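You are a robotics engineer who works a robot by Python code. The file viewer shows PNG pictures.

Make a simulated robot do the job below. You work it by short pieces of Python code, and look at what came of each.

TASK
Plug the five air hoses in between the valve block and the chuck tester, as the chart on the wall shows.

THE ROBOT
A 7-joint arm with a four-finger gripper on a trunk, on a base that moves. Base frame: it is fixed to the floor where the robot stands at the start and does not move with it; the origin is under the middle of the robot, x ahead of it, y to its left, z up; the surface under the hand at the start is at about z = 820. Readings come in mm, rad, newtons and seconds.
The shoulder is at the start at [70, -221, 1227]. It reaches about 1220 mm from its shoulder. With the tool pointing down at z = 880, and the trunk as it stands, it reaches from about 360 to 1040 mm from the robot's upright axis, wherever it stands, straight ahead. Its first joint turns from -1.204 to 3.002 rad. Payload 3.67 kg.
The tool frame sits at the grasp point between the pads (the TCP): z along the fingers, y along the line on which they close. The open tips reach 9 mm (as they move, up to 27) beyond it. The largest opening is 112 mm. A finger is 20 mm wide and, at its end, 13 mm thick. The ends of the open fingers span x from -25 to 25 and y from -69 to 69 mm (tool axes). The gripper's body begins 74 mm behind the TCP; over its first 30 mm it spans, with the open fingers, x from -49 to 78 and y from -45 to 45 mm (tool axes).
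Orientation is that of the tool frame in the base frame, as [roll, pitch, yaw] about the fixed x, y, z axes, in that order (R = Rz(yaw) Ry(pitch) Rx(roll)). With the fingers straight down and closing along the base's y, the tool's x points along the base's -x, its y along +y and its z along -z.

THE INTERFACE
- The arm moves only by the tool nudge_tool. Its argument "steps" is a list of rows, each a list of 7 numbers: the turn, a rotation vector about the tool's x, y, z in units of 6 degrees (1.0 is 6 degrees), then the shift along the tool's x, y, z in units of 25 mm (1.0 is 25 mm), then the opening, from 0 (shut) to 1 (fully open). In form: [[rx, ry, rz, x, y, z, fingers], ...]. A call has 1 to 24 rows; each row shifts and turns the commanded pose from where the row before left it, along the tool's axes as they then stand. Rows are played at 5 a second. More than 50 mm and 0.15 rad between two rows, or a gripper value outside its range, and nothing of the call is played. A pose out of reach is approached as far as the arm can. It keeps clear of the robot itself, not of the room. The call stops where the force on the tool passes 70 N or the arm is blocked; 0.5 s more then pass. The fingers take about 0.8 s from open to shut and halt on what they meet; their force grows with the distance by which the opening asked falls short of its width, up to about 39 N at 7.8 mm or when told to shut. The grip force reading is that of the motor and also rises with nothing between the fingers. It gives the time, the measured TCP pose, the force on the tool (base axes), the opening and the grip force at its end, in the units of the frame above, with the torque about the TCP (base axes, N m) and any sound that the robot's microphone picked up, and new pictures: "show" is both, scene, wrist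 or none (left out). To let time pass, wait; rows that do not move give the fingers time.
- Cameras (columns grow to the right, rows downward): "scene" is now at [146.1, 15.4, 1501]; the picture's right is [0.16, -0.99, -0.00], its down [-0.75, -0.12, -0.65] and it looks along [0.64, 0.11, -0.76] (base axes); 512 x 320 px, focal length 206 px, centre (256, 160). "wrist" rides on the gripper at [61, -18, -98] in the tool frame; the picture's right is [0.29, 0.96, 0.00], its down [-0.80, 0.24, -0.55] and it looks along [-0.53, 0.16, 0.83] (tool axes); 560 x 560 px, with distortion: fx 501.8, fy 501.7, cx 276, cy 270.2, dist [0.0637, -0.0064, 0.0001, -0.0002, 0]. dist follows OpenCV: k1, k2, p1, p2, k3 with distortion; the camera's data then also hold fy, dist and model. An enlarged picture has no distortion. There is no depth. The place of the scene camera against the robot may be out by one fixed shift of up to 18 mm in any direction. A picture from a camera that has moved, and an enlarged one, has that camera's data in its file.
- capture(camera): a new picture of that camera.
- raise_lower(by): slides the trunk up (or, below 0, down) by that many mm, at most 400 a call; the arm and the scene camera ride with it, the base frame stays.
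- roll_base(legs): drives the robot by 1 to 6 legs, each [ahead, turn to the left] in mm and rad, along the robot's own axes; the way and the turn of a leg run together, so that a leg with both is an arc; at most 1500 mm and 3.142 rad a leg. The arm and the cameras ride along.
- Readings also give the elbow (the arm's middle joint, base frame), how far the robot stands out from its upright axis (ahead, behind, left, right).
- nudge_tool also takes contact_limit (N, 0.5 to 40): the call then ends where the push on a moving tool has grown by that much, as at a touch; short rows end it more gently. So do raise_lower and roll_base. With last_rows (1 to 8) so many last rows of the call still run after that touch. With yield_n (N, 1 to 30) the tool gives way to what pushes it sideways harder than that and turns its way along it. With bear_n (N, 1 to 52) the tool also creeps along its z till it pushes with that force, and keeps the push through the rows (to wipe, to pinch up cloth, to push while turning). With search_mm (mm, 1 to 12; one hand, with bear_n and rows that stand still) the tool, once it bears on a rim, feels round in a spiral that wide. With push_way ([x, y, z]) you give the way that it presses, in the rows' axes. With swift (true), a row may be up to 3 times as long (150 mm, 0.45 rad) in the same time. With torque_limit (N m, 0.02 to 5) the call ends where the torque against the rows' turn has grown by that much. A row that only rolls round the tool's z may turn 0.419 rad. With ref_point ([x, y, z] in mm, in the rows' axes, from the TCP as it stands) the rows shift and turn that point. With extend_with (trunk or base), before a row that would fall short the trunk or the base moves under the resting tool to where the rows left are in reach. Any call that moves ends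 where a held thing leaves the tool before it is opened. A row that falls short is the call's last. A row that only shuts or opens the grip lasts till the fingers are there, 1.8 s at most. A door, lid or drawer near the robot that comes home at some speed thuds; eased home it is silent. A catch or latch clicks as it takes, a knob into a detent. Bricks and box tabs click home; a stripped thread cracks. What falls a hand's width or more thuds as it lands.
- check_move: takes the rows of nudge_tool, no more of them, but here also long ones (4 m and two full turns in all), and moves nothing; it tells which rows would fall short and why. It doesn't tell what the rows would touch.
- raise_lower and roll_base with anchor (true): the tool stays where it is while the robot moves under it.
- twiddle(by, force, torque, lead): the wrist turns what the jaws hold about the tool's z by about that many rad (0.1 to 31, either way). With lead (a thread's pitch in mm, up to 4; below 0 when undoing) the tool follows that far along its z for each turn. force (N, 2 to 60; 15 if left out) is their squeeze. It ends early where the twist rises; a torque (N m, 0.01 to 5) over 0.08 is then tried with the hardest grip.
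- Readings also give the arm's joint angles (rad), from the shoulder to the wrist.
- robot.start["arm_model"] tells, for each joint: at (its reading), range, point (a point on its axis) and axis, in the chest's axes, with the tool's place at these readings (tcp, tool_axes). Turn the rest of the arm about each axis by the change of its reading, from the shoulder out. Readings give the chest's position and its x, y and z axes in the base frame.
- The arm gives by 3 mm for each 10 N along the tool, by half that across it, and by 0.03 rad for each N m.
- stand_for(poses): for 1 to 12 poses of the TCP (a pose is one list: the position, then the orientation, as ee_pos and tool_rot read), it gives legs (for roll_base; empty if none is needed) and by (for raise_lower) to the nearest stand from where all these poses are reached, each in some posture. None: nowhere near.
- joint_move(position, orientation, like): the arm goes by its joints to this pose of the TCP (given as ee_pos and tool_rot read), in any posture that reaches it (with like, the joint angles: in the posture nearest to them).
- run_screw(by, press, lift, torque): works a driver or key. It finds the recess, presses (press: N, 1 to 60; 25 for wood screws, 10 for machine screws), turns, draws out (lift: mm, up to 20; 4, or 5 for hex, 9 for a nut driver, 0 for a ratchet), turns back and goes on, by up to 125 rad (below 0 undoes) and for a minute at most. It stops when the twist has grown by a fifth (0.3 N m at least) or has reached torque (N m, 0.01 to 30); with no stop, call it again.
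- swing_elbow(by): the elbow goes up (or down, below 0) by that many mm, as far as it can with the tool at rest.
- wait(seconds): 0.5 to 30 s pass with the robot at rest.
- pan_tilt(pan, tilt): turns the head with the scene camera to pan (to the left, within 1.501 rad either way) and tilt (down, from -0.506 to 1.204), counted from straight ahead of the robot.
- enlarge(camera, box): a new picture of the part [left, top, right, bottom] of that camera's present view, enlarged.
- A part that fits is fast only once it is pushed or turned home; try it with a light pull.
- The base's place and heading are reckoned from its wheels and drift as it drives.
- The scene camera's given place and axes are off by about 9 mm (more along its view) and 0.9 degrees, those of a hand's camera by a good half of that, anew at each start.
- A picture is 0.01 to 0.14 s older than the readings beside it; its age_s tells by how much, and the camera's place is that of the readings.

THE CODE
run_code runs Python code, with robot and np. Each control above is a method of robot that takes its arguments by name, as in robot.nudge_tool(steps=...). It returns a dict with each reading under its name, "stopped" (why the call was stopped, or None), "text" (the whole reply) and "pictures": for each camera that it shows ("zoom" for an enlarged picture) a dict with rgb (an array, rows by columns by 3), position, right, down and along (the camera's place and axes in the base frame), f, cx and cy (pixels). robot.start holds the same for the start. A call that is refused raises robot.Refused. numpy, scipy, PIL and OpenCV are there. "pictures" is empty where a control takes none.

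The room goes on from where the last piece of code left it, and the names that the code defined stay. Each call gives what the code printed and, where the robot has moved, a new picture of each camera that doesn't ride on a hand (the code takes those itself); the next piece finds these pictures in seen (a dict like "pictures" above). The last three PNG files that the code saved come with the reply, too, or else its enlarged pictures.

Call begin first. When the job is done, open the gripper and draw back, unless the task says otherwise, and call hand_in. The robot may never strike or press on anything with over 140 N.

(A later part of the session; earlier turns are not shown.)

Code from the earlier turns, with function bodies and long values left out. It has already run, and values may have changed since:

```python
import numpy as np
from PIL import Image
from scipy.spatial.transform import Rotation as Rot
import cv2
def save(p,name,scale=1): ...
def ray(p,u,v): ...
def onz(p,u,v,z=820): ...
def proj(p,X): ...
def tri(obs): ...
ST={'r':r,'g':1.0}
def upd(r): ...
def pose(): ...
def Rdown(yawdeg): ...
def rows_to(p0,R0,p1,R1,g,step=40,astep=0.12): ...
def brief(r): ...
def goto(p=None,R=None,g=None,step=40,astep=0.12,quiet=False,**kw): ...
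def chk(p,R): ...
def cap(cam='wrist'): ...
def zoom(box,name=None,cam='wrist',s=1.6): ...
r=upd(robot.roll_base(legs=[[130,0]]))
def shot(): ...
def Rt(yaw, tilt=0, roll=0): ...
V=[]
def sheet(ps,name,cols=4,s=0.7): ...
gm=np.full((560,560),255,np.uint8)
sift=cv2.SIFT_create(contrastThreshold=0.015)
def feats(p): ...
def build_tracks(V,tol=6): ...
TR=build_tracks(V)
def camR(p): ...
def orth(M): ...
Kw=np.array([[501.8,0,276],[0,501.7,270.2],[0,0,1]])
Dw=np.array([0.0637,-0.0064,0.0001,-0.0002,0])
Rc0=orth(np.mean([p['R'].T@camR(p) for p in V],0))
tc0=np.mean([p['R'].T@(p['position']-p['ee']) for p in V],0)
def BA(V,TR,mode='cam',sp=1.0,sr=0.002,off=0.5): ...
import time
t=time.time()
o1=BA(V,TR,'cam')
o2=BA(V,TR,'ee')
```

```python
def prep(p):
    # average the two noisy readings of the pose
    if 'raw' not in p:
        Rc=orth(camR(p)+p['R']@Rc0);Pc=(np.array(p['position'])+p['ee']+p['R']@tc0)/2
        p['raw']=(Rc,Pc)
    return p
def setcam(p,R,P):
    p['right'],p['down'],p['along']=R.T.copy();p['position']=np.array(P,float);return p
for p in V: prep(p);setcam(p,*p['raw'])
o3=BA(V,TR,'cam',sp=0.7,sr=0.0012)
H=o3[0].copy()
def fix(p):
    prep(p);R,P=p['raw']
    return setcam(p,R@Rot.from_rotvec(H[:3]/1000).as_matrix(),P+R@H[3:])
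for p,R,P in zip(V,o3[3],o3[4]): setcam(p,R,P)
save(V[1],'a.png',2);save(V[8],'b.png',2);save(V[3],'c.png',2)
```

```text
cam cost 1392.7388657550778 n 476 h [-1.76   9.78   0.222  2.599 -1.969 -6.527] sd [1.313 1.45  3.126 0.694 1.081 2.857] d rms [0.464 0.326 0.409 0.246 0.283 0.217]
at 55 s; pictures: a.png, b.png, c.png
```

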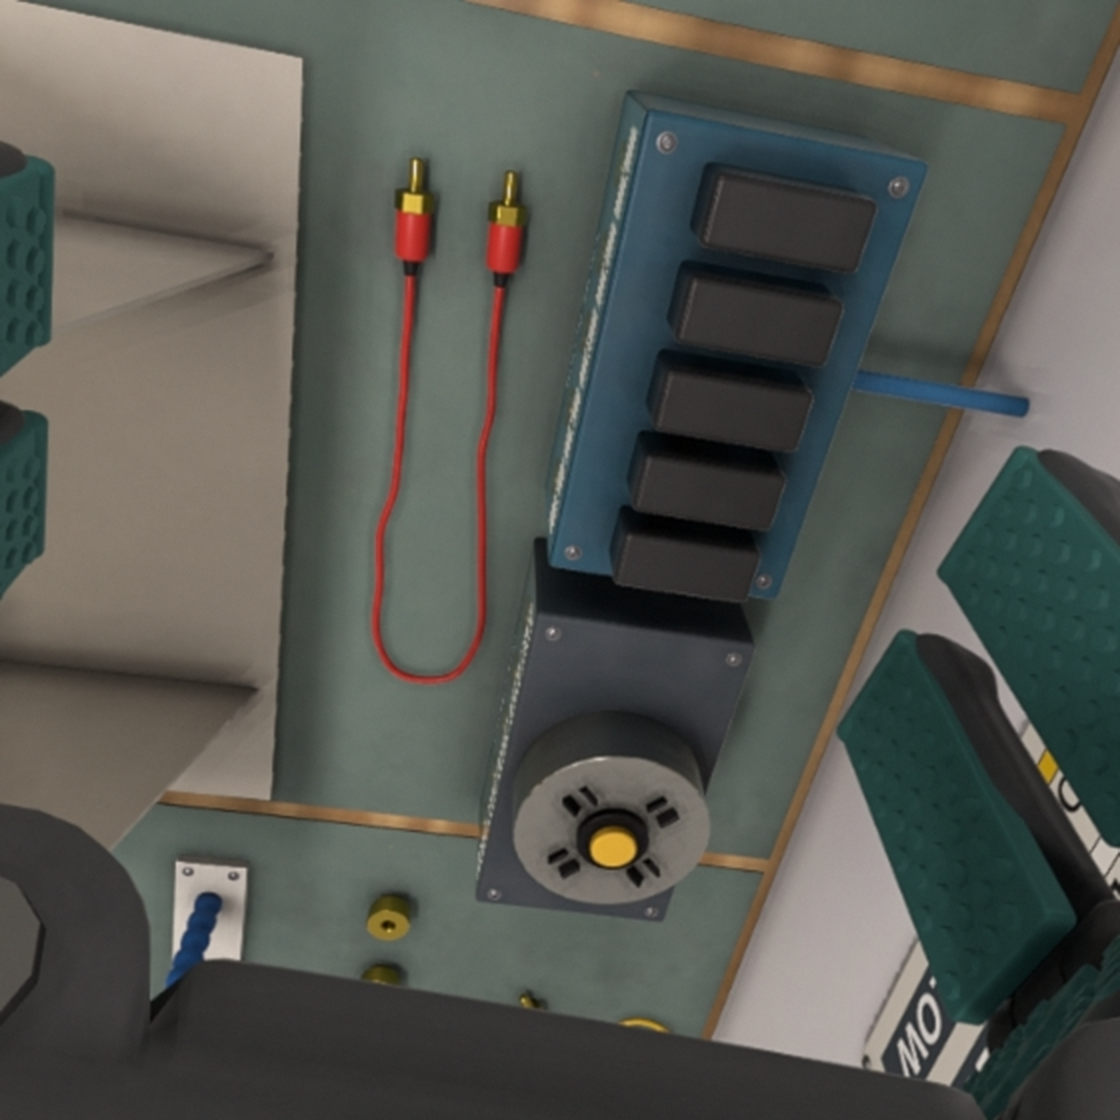

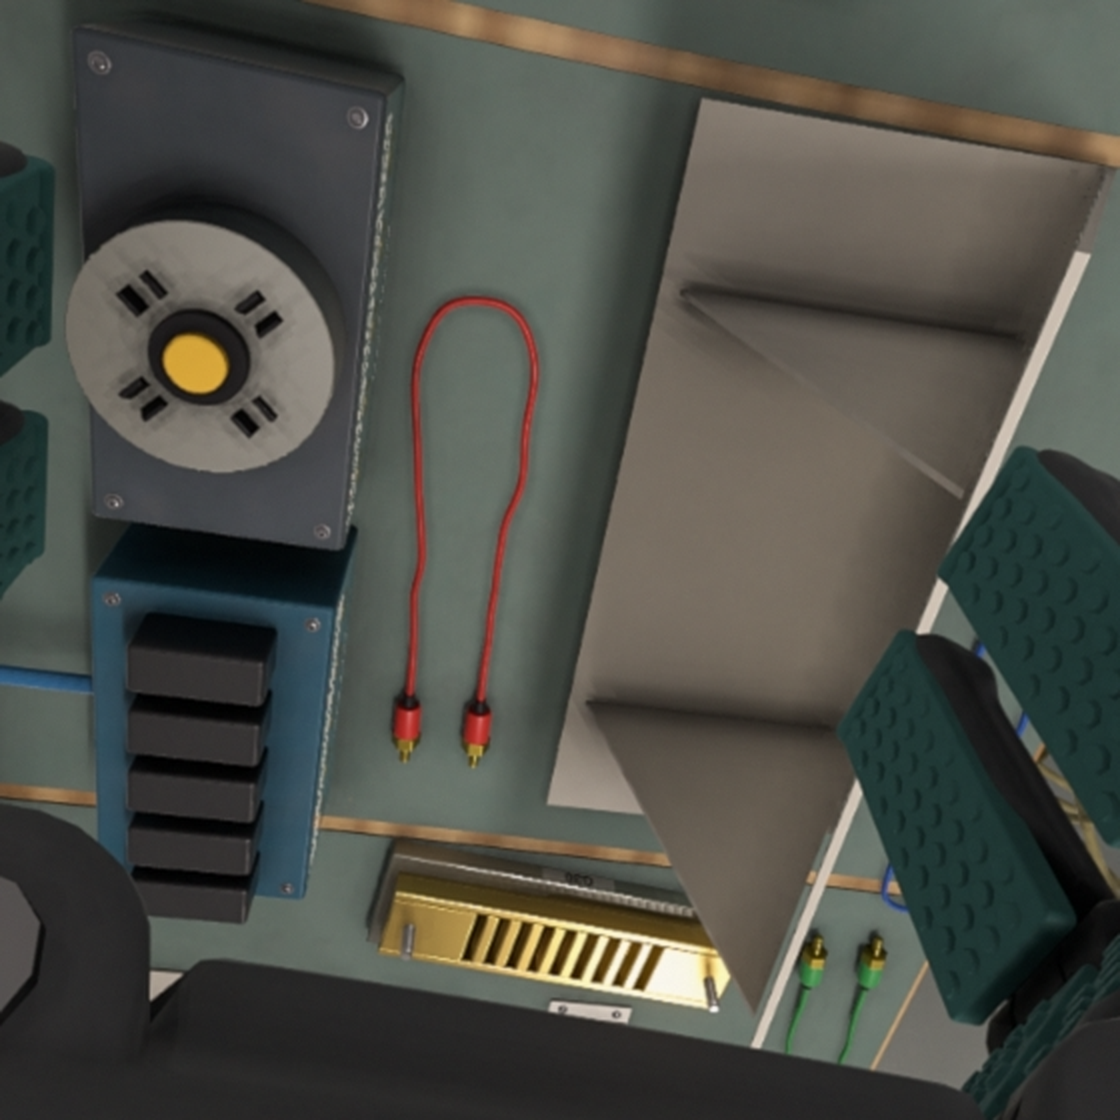

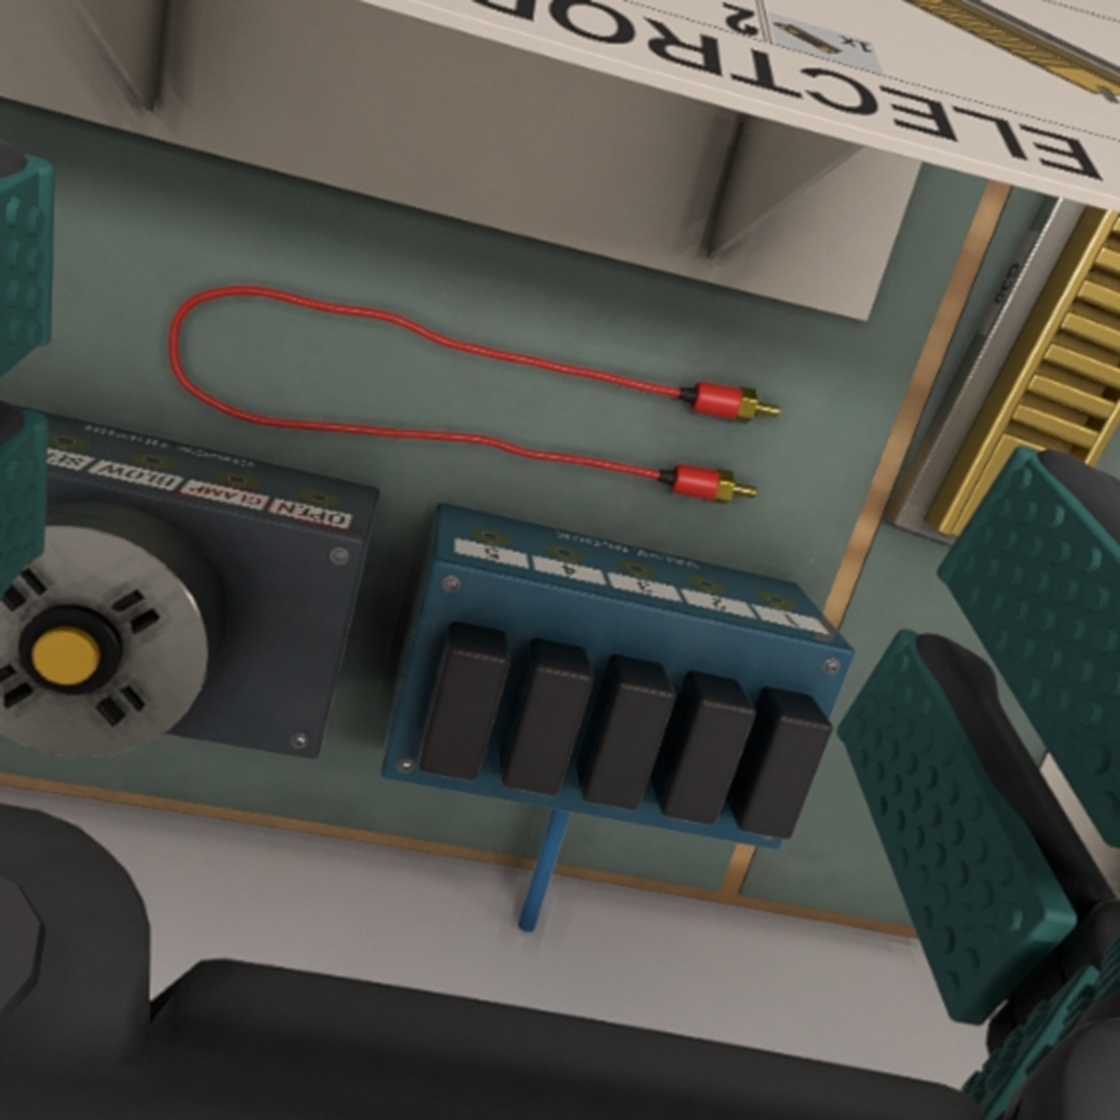

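```python
A,B,C=V[1],V[8],V[3]
def T2(*o): return tri([(p,u/2,v/2) for p,u,v in o])
M={}
for n,o in dict(vsFL=[(A,667,142),(B,287,888),(C,832,665)],vsFR=[(A,572,552),(B,313,625),(C,451,583)],vsBR=[(A,763,581),(B,112,599),(C,406,765)],
  tsFL=[(A,553,633),(B,322,531),(C,339,555)],tsFR=[(A,494,894),(B,358,118)],tsBL=[(A,733,659),(B,113,502),(C,300,740)],tsBR=[(A,652,911),(B,99,63)],
  knob=[(A,613,847),(B,195,364),(C,65,658)],baseRL=[(A,303,58),(B,548,804),(C,867,322)],baseRR=[(A,272,800),(B,701,99)],
  vbot5=[(B,357,528),(C,440,505)],vbot1=[(A,628,91),(C,797,584)],tbotL=[(A,536,539),(C,380,489)],
  tip2=[(A,417,158),(B,473,767),(C,781,411)],tip1=[(A,512,171),(B,404,763),(C,757,491)],
  boot2=[(A,410,276),(B,482,701),(C,681,393)],boot1=[(A,500,287),(B,410,694),(C,660,475)],ribL=[(A,272,258),(B,587,704),(C,708,257)],ribR=[(A,257,689),(B,682,292),(C,150,110)]).items():
    M[n],e=T2(*o);print(n,M[n],e)
for a,b in [('vsFL','vsFR'),('tsFL','tsFR'),('vsFL','tsFR'),('baseRL','baseRR')]:
    d=M[a]-M[b];print(a,b,np.linalg.norm(d),np.degrees(np.arctan2(-d[0],d[1])))
save(V[6],'a.png',2);save(V[9],'b.png',2)
```

```text
vsFL [948.455 104.9   906.107] [0.18, 0.28, 0.27]
vsFR [966.811 -70.486 906.407] [0.52, 0.4, 0.55]
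vsBR [1056.47   -60.759  906.627] [0.35, 0.16, 0.25]
tsFL [ 972.341 -118.418  901.142] [0.37, 0.42, 0.45]
tsFR [ 990.653 -293.093  902.677] [0.13, 0.13]
tsBL [1061.615 -108.577  901.908] [0.4, 0.41, 0.18]
tsBR [1080.515 -283.383  902.26 ] [0.23, 0.23]
knob [1026.496 -200.974  946.472] [0.62, 0.19, 0.53]
baseRL [803.12   83.999 824.938] [0.38, 0.96, 0.9]
baseRR [ 857.146 -331.714  825.653] [0.08, 0.08]
vbot5 [959.766 -79.994 824.595] [0.49, 0.49]
vbot1 [939.089 112.331 822.688] [0.11, 0.11]
tbotL [ 962.221 -110.138  825.608] [0.27, 0.27]
tip2 [857.46   61.009 830.941] [0.35, 0.27, 0.46]
tip1 [898.761  67.71  831.328] [0.44, 0.76, 1.1]
boot2 [865.766  10.325 831.513] [0.32, 0.43, 0.13]
boot1 [907.319  17.126 830.469] [0.12, 0.07, 0.05]
ribL [803.56   -1.39  827.221] [0.48, 0.57, 0.85]
ribR [ 835.202 -250.208  825.15 ] [0.48, 0.18, 0.63]
vsFL vsFR 176.34396812500222 5.974976731771783
tsFL tsFR 175.6383216914136 5.984678838691939
vsFL tsFR 400.23802079251027 6.052339538328364
baseRL baseRR 419.2093957212225 7.404554846304711
at 55 s; pictures: a.png, b.png
```

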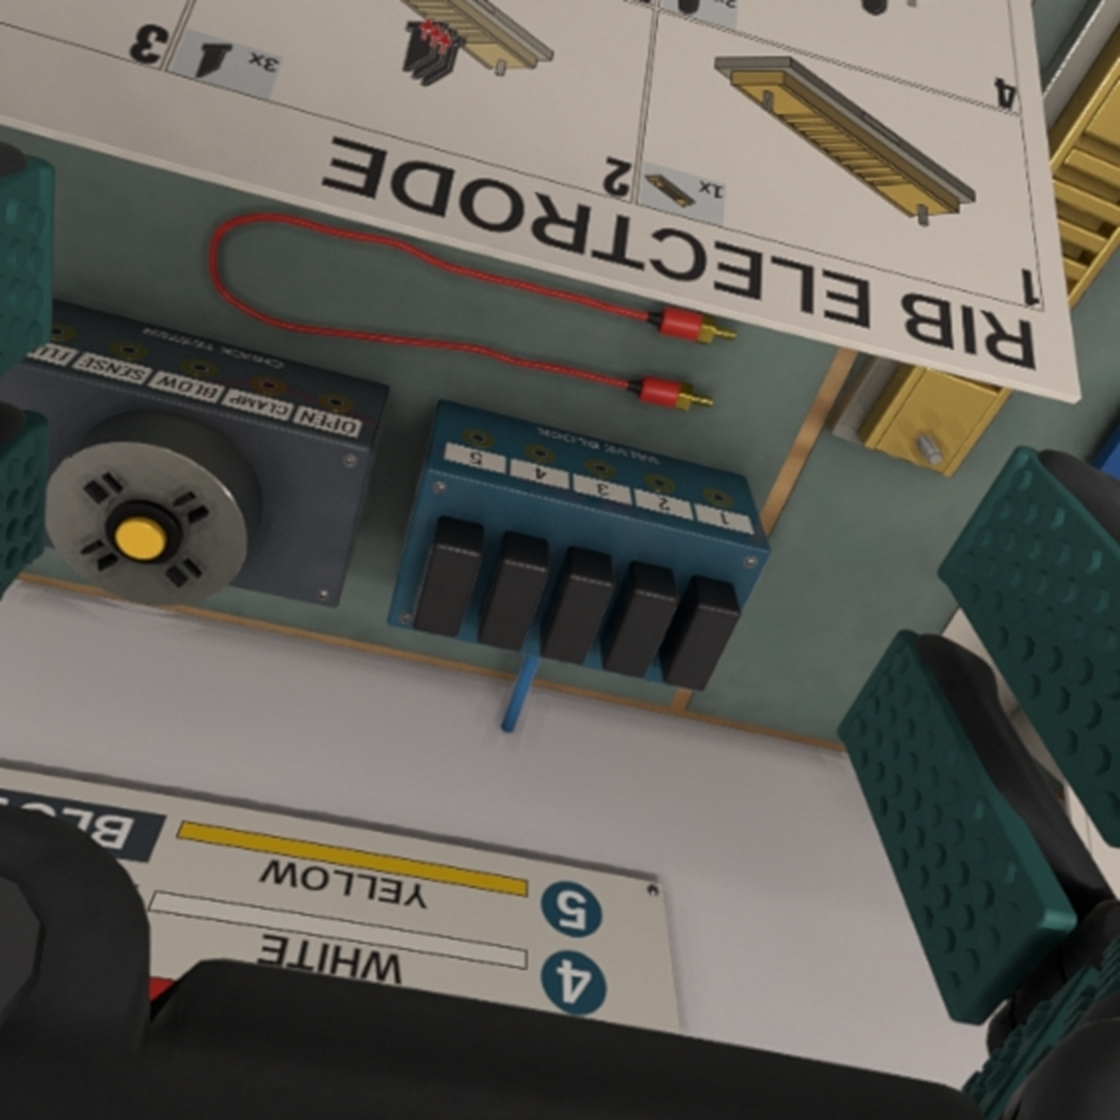

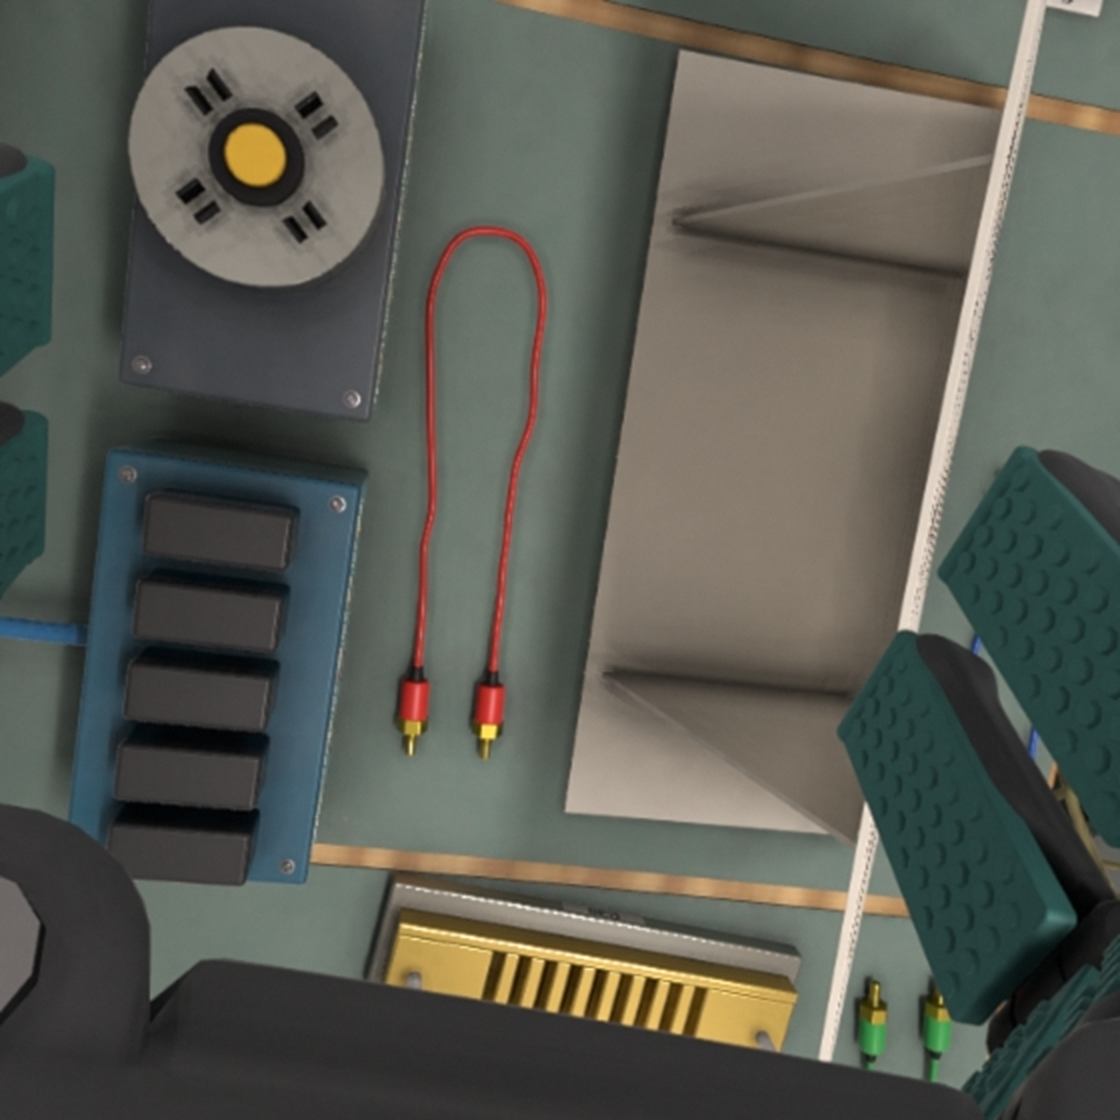

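```python
YAW=6.0
RW=Rot.from_euler('z',np.radians(YAW)).as_matrix();OW=np.array([959.5,-80,0.])
def toW(X): return (np.array(X,float)-OW)@RW
def fromW(x): return RW@np.array(x,float)+OW
def onplane(p,u,v,X0,n):
    o,d=ray(p,u,v);return o+d*((X0-o)@n)/(d@n)
def onface(p,u,v,uu=0): return toW(onplane(p,u,v,fromW([uu,0,0]),RW[:,0]))
for n in M: print(n,toW(M[n]))
for zz in (1070,1080,1090):
    print(zz,toW(onz(V[6],1080/2,400/2,zz)),toW(onz(V[6],0,122/2,zz)),toW(onz(V[9],1028/2,0,zz)),toW(onz(V[9],820/2,1055/2,zz)),toW(onz(B,1072/2,252/2,zz)))
for u,v in [(718,497),(659,483),(599,467),(539,453),(478,438),(335,402),(268,386),(199,369),(129,350),(58,333)]:
    print(onface(V[6],u/2,v/2))
```

```text
vsFL [  8.343 185.041 906.107]
vsFR [  8.266   8.698 906.407]
vsBR [ 98.45    8.999 906.627]
tsFL [  8.755 -39.55  901.142]
tsFR [   8.708 -215.182  902.677]
tsBL [ 98.569 -39.095 901.908]
tsBR [  99.093 -214.918  902.26 ]
knob [  53.984 -127.315  946.472]
baseRL [-138.38   179.447  824.938]
baseRR [-128.105 -239.636  825.653]
vbot5 [  0.265  -0.022 824.595]
vbot1 [ -0.195 193.411 822.688]
tbotL [ -0.444 -30.257 825.608]
tip2 [-86.742 150.902 830.941]
tip1 [-44.967 153.25  831.328]
boot2 [-83.779  99.628 831.513]
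boot1 [-41.743 102.049 830.469]
ribL [-146.869   94.48   827.221]
ribR [-141.408 -156.283  825.15 ]
1070 [-176.273  188.459 1070.   ] [-167.702 -137.017 1070.   ] [-177.368 -190.096 1070.   ] [-185.803  149.935 1070.   ] [-176.121 -239.379 1070.   ]
1080 [-179.316  181.498 1080.   ] [-171.037 -132.853 1080.   ] [-172.008 -185.646 1080.   ] [-180.162  143.079 1080.   ] [-170.289 -240.742 1080.   ]
1090 [-182.358  174.536 1090.   ] [-174.373 -128.69  1090.   ] [-166.648 -181.197 1090.   ] [-174.522  136.223 1090.   ] [-164.457 -242.105 1090.   ]
[ -0.    169.327 857.549]
[  0.    132.492 858.457]
[ -0.     95.918 857.299]
[ -0.     59.942 858.581]
[  0.     24.22  859.005]
[ -0.    -56.322 859.188]
[  0.    -92.234 860.321]
[  -0.    -128.178  860.926]
[   0.    -164.07   859.666]
[  -0.    -198.524  860.899]
at 55 s; pictures: none, as the robot has not moved
```

```python
CE=np.array([fromW([-170,-241,1082]),fromW([-181,181,1082])])
def segdist(a,b,c,d):
    s=np.linspace(0,1,60)[:,None];P=a+s*(b-a);Q=c+s*(d-c)
    return np.min(np.linalg.norm(P[:,None]-Q[None],axis=2))
def clear():
    p,R=pose();wr=p-221*R[:,2];el=np.array(ST['r']['elbow'])
    camh=p+R@np.array([72,-21,-115])
    return 'forearm axis %.0f wrist axis %.0f cam %.0f'%(segdist(wr,el,*CE),segdist(p,wr,*CE),segdist(camh,camh,*CE))
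def RW_(yaw=0,tilt=0,roll=0): return Rt(180+YAW+yaw,tilt,roll)
def gw(x=None,R=None,**kw):
    r=goto(None if x is None else fromW(x),R,quiet=True,**kw);st(r);return r
def st(r=None):
    r=r or ST['r'];p,R=pose()
    e=Rot.from_matrix(RW.T@R@Rdown(180).T).as_euler('xyz',degrees=True)
    print('t',r['t'],'W',toW(p).round(1),'ang',e.round(1),'F',(np.array(r['force'])@RW).round(1),'w',r['grip_width'],'gf',r['grasp_force'],'|',clear(),'|',r['stopped'] or '', r.get('sound',''))
gw([-40,60,1150],RW_(),g=0.3)
gw([-40,60,1050])
gw([-40,60,980],contact_limit=8)
print(ST['r']['text'])
p=fix(shot());V.append(p);save(p,'w.png',2)
z=zoom([240,60,400,220],'a.png','scene',2)
```

```text
t 58.5 W [ -37.9   61.3 1148.8] ang [ 0.4 -0.1  0.1] F [0.6 0.3 0.2] w 33.3 gf 0.0 | forearm axis 320 wrist axis 155 cam 194 |  
t 59.6 W [ -38.8   55.9 1051.1] ang [0.4 0.1 0.1] F [-0.2  0.3  0.7] w 33.3 gf 0.1 | forearm axis 236 wrist axis 139 cam 107 |  
t 62.9 W [-42.3  60.8 981. ] ang [ 0.4 -0.1  0.1] F [-0.8 -0.3  0.3] w 33.3 gf 0.0 | forearm axis 181 wrist axis 135 cam 64 |  
t: 62.9
ee_pos: [911.1, -24.0, 981.0]
tool_rot: [3.134, 0.001, -3.035]
force: [-0.8, -0.4, 0.3]
ft_torque: [0.02, -0.01, 0.0]
grip_width: 33.3
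grasp_force: 0.0
joint angles: [1.944, 0.154, 0.581, 1.576, -0.995, -0.719, 0.85]
elbow: [698.7, -277.8, 1546.3]
joints allow a turn about the tool's z of: [3.142, -4.014]
trunk travel left (down, up): [-835.0, 5.0]
robot x, y, heading: [135.3, 0.4, -0.002]
stands out: [846.0, 280.0, 300.0, 368.0]
chest position: [134.7, 1.9, 1387.9]
chest axes: [[1.0, 0.0, -0.0002], [0.0, 1.0, 0.0003], [0.0002, -0.0003, 1.0]]
head pan, tilt: [0.164, 0.869]
at 64 s; pictures: scene, w.png, a.png
```

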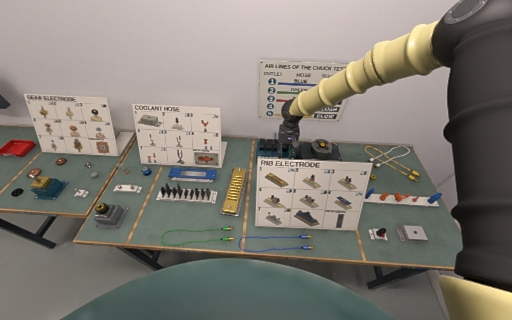

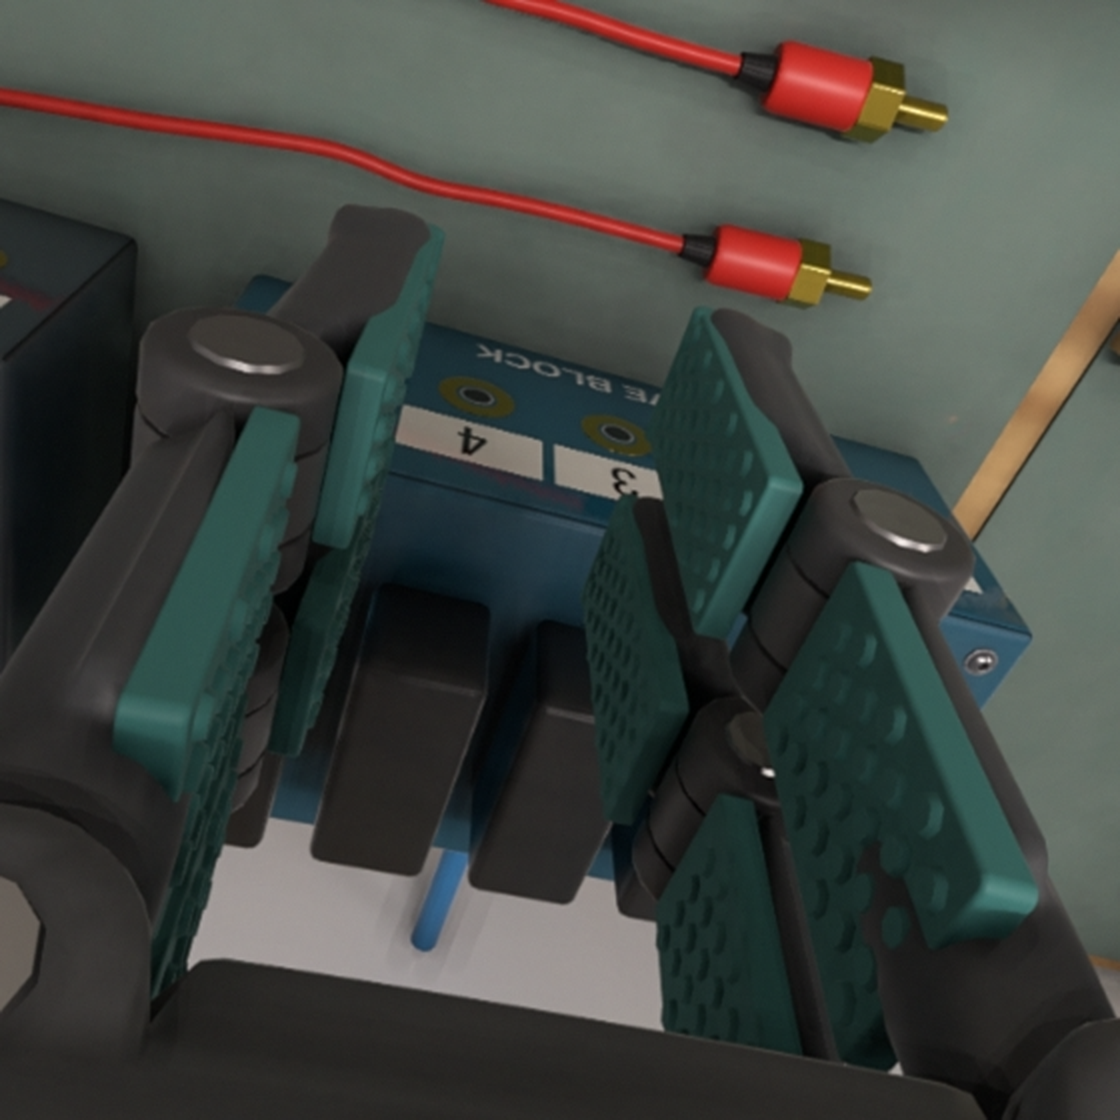

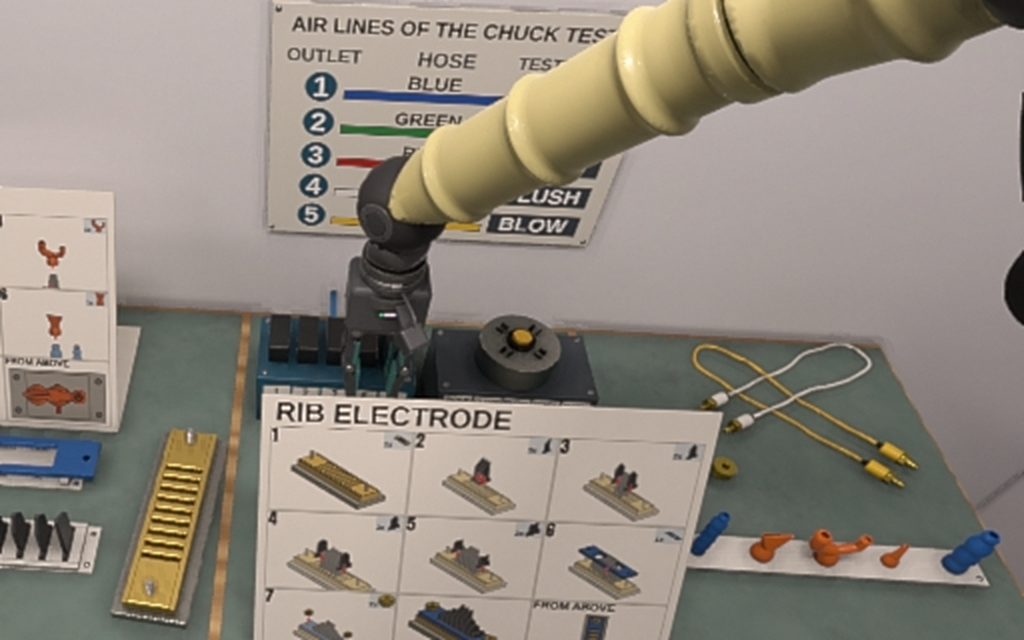

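```python
n0=len(V)
for x,R in [([-45,110,985],RW_()),([-45,140,985],RW_(-30)),([-45,0,985],RW_(25)),([-45,-30,985],RW_()),([-45,-130,985],RW_()),([-45,-100,985],RW_(-30)),([-45,-190,985],RW_(25))]:
    gw(x,R,g=1.0,step=25);V.append(fix(shot()))
sheet(V[n0:],'a.png',4,0.8)
```

```text
t 64.7 W [-45.3 110.9 982.5] ang [-0.4  0.  -0.3] F [-0.4  0.5 -0.9] w 111.5 gf 0.0 | forearm axis 181 wrist axis 134 cam 63 |  
t 67.1 W [-46.4 139.8 984.5] ang [ -0.    0.  -29.9] F [0.1 0.3 0.3] w 111.5 gf 0.0 | forearm axis 182 wrist axis 133 cam 64 |  
t 70.2 W [-45.1   0.3 984.1] ang [-0.3  0.  25.1] F [ 0.3 -0.9  0.7] w 111.5 gf 0.1 | forearm axis 180 wrist axis 131 cam 75 |  
t 72.3 W [-42.3 -30.3 985.1] ang [ 0.4  0.  -0.1] F [-0.7 -0.2  0.4] w 111.5 gf 0.0 | forearm axis 182 wrist axis 133 cam 63 |  
t 75.2 W [ -47.  -130.   988.1] ang [-0.2  0.4  0.3] F [-0.2 -0.5 -0.2] w 111.5 gf 0.0 | forearm axis 180 wrist axis 126 cam 58 |  
t 78.3 W [-44.8 -97.5 984.6] ang [  0.2   0.1 -30.4] F [-0.1  0.7 -0.8] w 111.5 gf 0.1 | forearm axis 178 wrist axis 129 cam 59 |  
t 81.6 W [ -44.3 -192.2  982.9] ang [-0.  -0.3 25.4] F [-0.1 -0.3  0.5] w 111.5 gf 0.0 | forearm axis 175 wrist axis 126 cam 71 |
at 83 s; pictures: scene, a.png
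```

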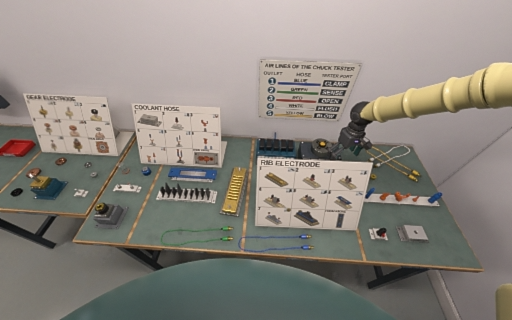

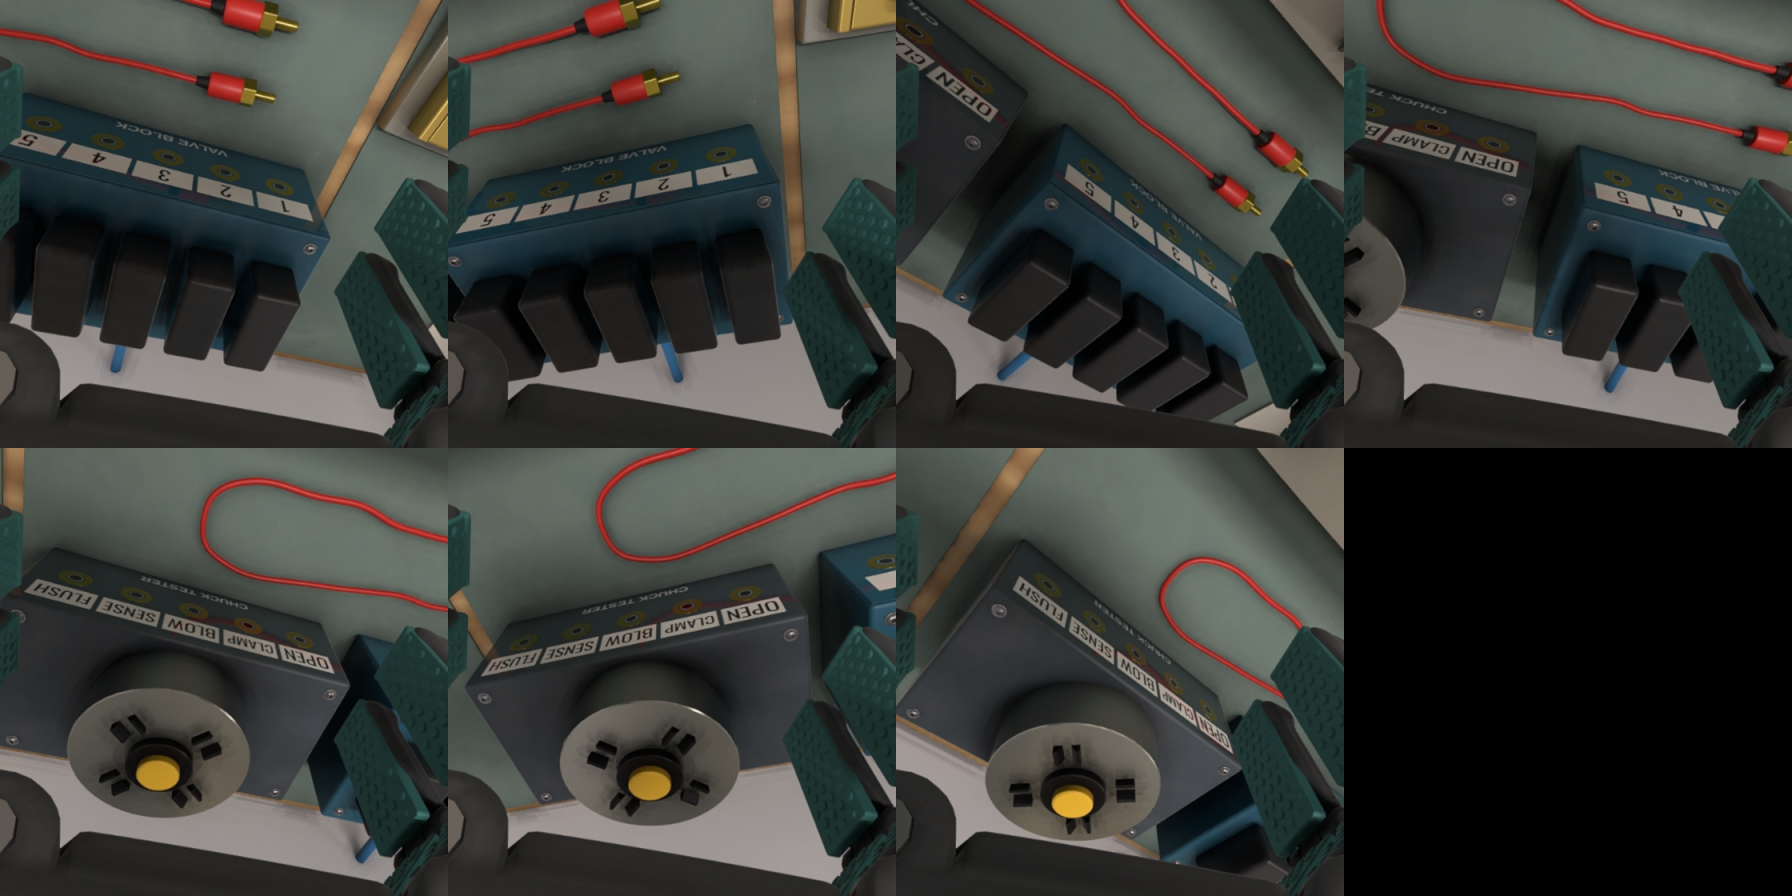

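```python
def projN(p,X):
    X=np.asarray(X,float)-p['position']
    z=X@p['along'];x=X@p['right']/z;y=X@p['down']/z
    if 'dist' in p and p['dist'] is not None:
        k=p['dist'];r2=x*x+y*y;s=1+k[0]*r2+k[1]*r2*r2
        x,y=x*s+2*k[2]*x*y+k[3]*(r2+2*x*x),y*s+k[2]*(r2+2*y*y)+2*k[3]*x*y
    return np.stack([p['cx']+p['f']*x,p['cy']+p.get('fy',p['f'])*y],-1)
def sample(p,Xw):
    uv=(projN(p,Xw@RW.T+OW)-0.5).astype(np.float32)
    return cv2.remap(p['rgb'],uv[...,0],uv[...,1],cv2.INTER_CUBIC)
def rect_face(p,v0,v1,z0,z1,k=5,u=0):
    vv,zz=np.meshgrid(np.arange(v0,v1-1e-6,-1/k),np.arange(z0,z1-1e-6,-1/k))
    return sample(p,np.stack([np.full_like(vv,u),vv,zz],-1))
ims=[rect_face(V[n0+i],200,0,890,830,6) for i in (0,1,2)]+[rect_face(V[n0+i],-25,-225,890,830,6) for i in (4,5)]
Image.fromarray(np.vstack(ims)).save('a.png')
```

```text
at 83 s; pictures: a.png
```

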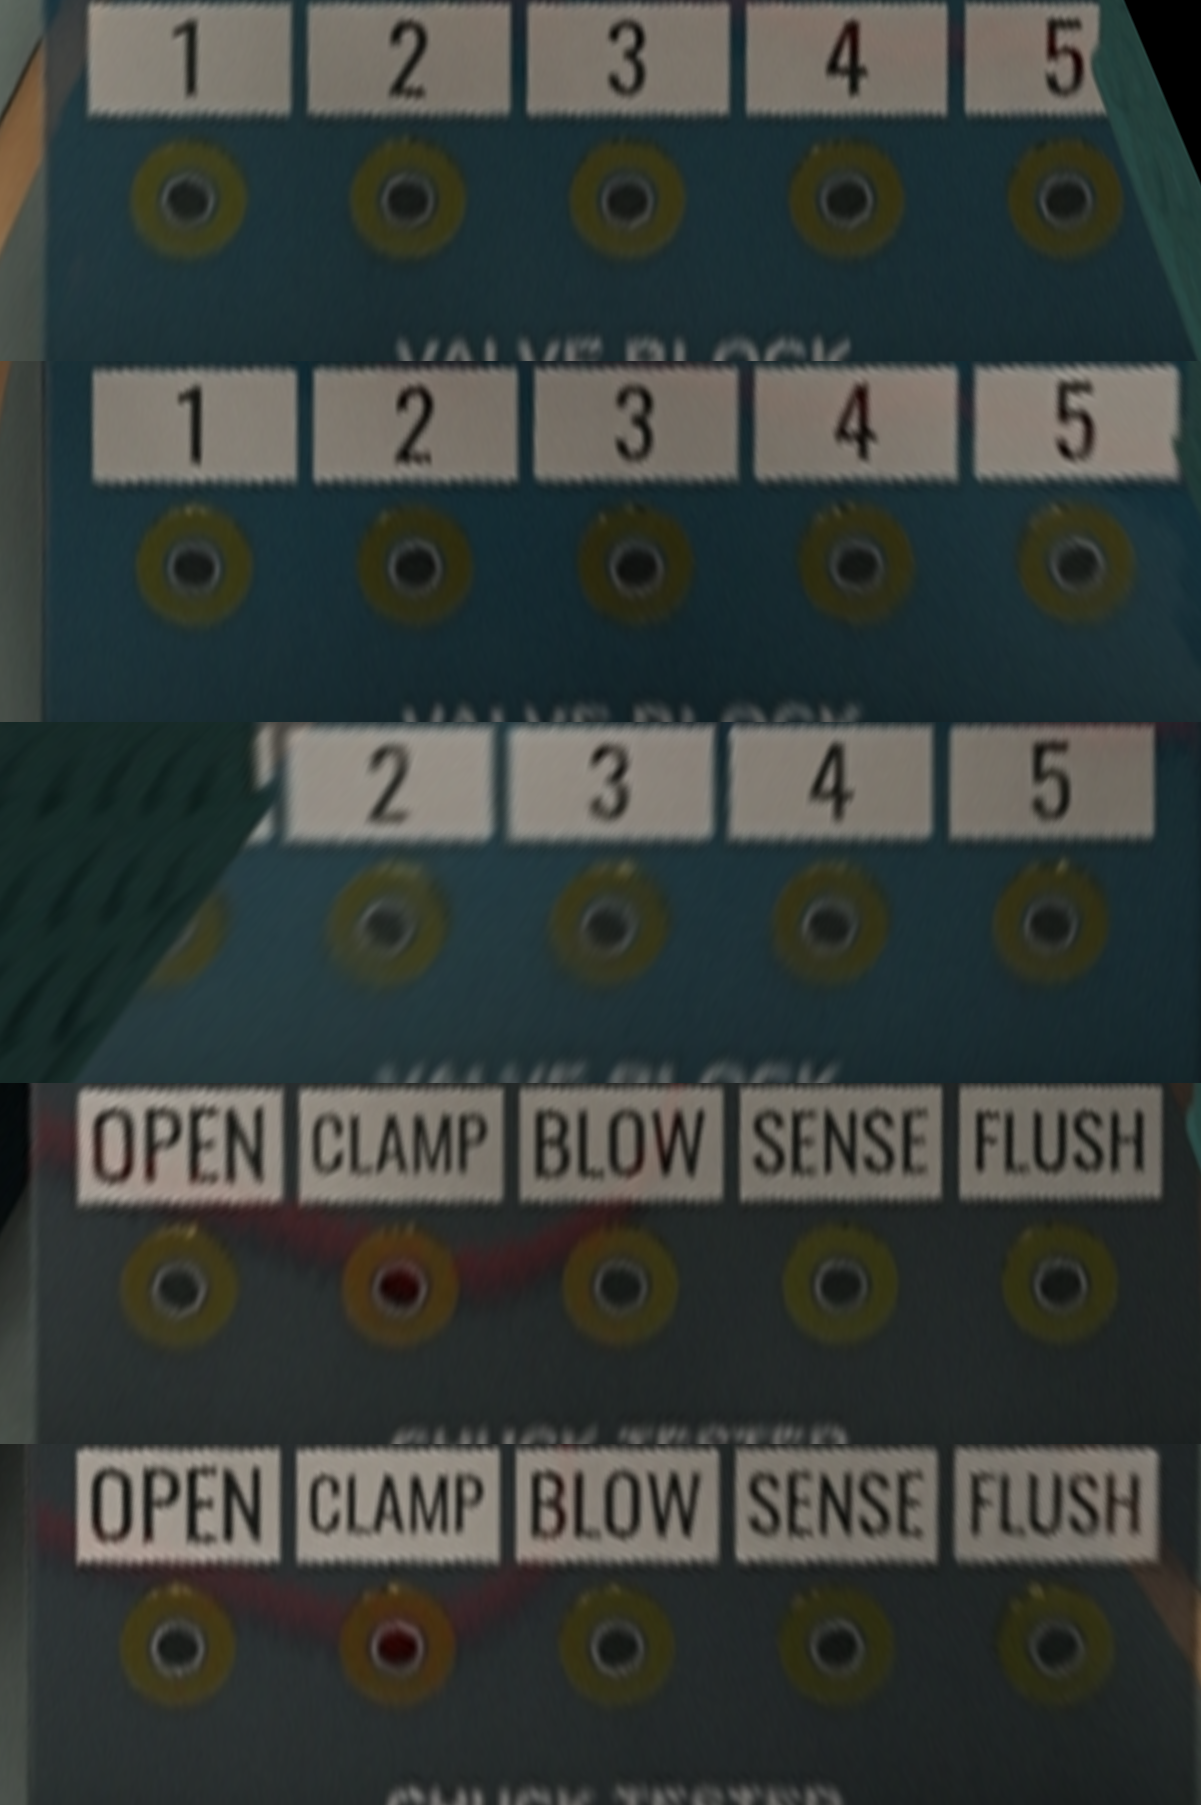

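```python
PV={'1':168.6,'2':132.6,'3':96.6,'4':60.6,'5':24.6,'OPEN':-55.5,'CLAMP':-91.5,'BLOW':-127.5,'SENSE':-163.5,'FLUSH':-199.5}
def ringT(k=5,R=11):
    y,x=np.mgrid[-R*k:R*k+1,-R*k:R*k+1]/k;r=np.hypot(x,y)
    t1=((r<9.4)&(r>4.5)).astype(np.float32)
    return cv2.GaussianBlur(t1,(0,0),0.5*k)
def findport(p,v,z=858,u=0,k=5,S=6,R=11):
    im=rect_face(p,v+S+R,v-S-R,z+S+R,z-S-R,k,u).astype(np.float32)
    ch=(im[...,0]+im[...,1])/2-im[...,2]
    m=cv2.matchTemplate(ch,ringT(k,R),cv2.TM_CCOEFF_NORMED)
    _,s,_,(j,i)=cv2.minMaxLoc(m)
    return np.array([u,v+S-j/k,z+S-i/k]),s
def rect_top(p,c,R,k=5,z=None):
    uu,vv=np.meshgrid(np.arange(-R*k,R*k+1)/k,np.arange(-R*k,R*k+1)/k,indexing='ij')
    return sample(p,np.stack([c[0]-uu,c[1]-vv,np.full_like(uu,c[2])],-1))
def findscrew(p,c,k=5,S=4,R=5):
    im=rect_top(p,c,S+R,k).astype(np.float32)[...,0]
    y,x=np.mgrid[-R*k:R*k+1,-R*k:R*k+1]/k;t=cv2.GaussianBlur((np.hypot(x,y)<3.2).astype(np.float32),(0,0),0.5*k)
    m=cv2.matchTemplate(np.minimum(im,np.median(im)+45),t,cv2.TM_CCOEFF_NORMED);_,s,_,(j,i)=cv2.minMaxLoc(m)
    return np.array([c[0]+S-i/k,c[1]+S-j/k,c[2]]),s
def vis(p,Xw,m=8):
    u,v=proj(p,fromW(Xw));return m<u<560-m and m<v<560-m and gm[int(v),int(u)]>0
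T3=[];names=[]
for n,v in PV.items():
    t=[]
    for i,p in enumerate(V):
        if i!=10 and vis(p,[0,v,858],15) and toW(p['position'])[0]<-100:
            X,s=findport(p,v)
            if s>0.75: t.append((i,tuple(proj(p,fromW(X))-0.5)))
    T3.append(t);names.append(n)
for n in ['vsFL','vsFR','vsBR','tsFL','tsFR','tsBL','tsBR']:
    t=[];c=toW(M[n])
    for i,p in enumerate(V):
        if i!=10 and vis(p,c):
            X,s=findscrew(p,c)
            if s>0.7: t.append((i,tuple(proj(p,fromW(X))-0.5)))
    T3.append(t);names.append(n)
print([len(t) for t in T3])
for p in V: setcam(p,*p['raw'])
o4=BA(V,T3+TR,'cam',sp=0.8,sr=0.0015)
H=o4[0].copy()
for p,R,P in zip(V,o4[3],o4[4]): setcam(p,R,P)
for n,X,t in zip(names,o4[2],T3): print(n,toW(X).round(2),np.round(np.sqrt(np.mean([np.sum((proj(V[i],X)-0.5-uv)**2) for i,uv in t])),2))
print(o4[1][10:].round(2))
```

```text
[4, 5, 5, 5, 7, 6, 6, 5, 4, 3, 9, 12, 12, 10, 7, 9, 5]
cam cost 1482.2323154827493 n 590 h [-0.487  8.514  1.608  3.268 -1.579 -5.487] sd [1.091 1.104 2.133 0.497 0.984 1.694] d rms [0.338 0.446 0.526 0.298 0.484 0.367]
1 [ -1.17 168.15 859.9 ] 0.11
2 [ -1.2  132.14 860.01] 0.17
3 [ -1.05  96.19 859.61] 0.16
4 [ -1.31  60.21 860.16] 0.1
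5 [ -1.1   24.21 859.87] 0.27
OPEN [ -0.87 -55.6  859.61] 0.21
CLAMP [ -0.71 -91.61 859.17] 0.21
BLOW [  -0.9  -127.72  859.63] 0.08
SENSE [  -1.13 -163.68  860.08] 0.11
FLUSH [  -0.97 -199.8   859.78] 0.05
vsFL [  7.95 184.27 906.11] 0.44
vsFR [  8.     8.19 905.59] 0.22
vsBR [ 98.81   8.28 906.15] 0.54
tsFL [  8.15 -39.47 900.61] 0.39
tsFR [   8.25 -215.66  901.  ] 0.29
tsBL [ 98.38 -39.61 901.39] 0.44
tsBR [  98.48 -215.83  901.13] 0.26
[[ 0.    0.    0.    0.    0.    0.  ]
 [-0.09  0.12 -0.47  0.    0.09  0.33]
 [-0.37  0.56 -0.38  0.49  0.26 -0.68]
 [-0.04  0.11 -0.   -0.07  0.14  0.01]
 [-0.18  0.16 -0.82 -0.36  0.15 -0.05]
 [-0.27 -0.01  0.49  0.38  0.36  0.03]
 [-0.29 -0.26 -0.68 -0.12 -0.78  0.8 ]
 [-0.19  0.9   0.07 -0.61  1.06 -0.18]]
at 83 s; pictures: none, as the robot has not moved
```

```python
PV={'1':168.2,'2':132.2,'3':96.2,'4':60.2,'5':24.2,'OPEN':-55.7,'CLAMP':-91.7,'BLOW':-127.7,'SENSE':-163.7,'FLUSH':-199.7}
PU,PZ=-1.0,859.8
RC=Rc0@Rot.from_rotvec(H[:3]/1000).as_matrix();TC=tc0+Rc0@H[3:];print(TC)
def toolcam(p):
    q=dict(p);return setcam(q,RC,TC)
def grid(im,x0,y0,k,sx=1,sy=1,d=10):
    im=im.copy();h,w=im.shape[:2]
    for a in range(-2000,2000,d):
        j=int(round((a-x0)*k*sx));i=int(round((a-y0)*k*sy))
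        if 0<=j<w: im[::3,j]=(255,255,0);cv2.putText(im,str(a),(j+2,12),0,0.4,(255,255,255),1)
        if 0<=i<h: im[i,::3]=(255,255,0);cv2.putText(im,str(a),(2,i-2),0,0.4,(255,255,255),1)
    return im
q=toolcam(V[10]);k=8
yy,zz=np.meshgrid(np.arange(-55,55,1/k),np.arange(-70,35,1/k))
uv=(projN(q,np.stack([np.full_like(yy,25),yy,zz],-1))-0.5).astype(np.float32)
im=cv2.remap(q['rgb'],uv[...,0],uv[...,1],cv2.INTER_CUBIC)
save(grid(np.clip(im*1.5,0,255).astype(np.uint8),-55,-70,k),'a.png')
c=[-44,125,831]
im=rect_top(V[11],c,40,10);save(grid(im,c[1]+40,c[0]+40,10,-1,-1),'b.png')
```

```text
[  65.571  -16.217 -100.628]
at 83 s; pictures: a.png, b.png
```

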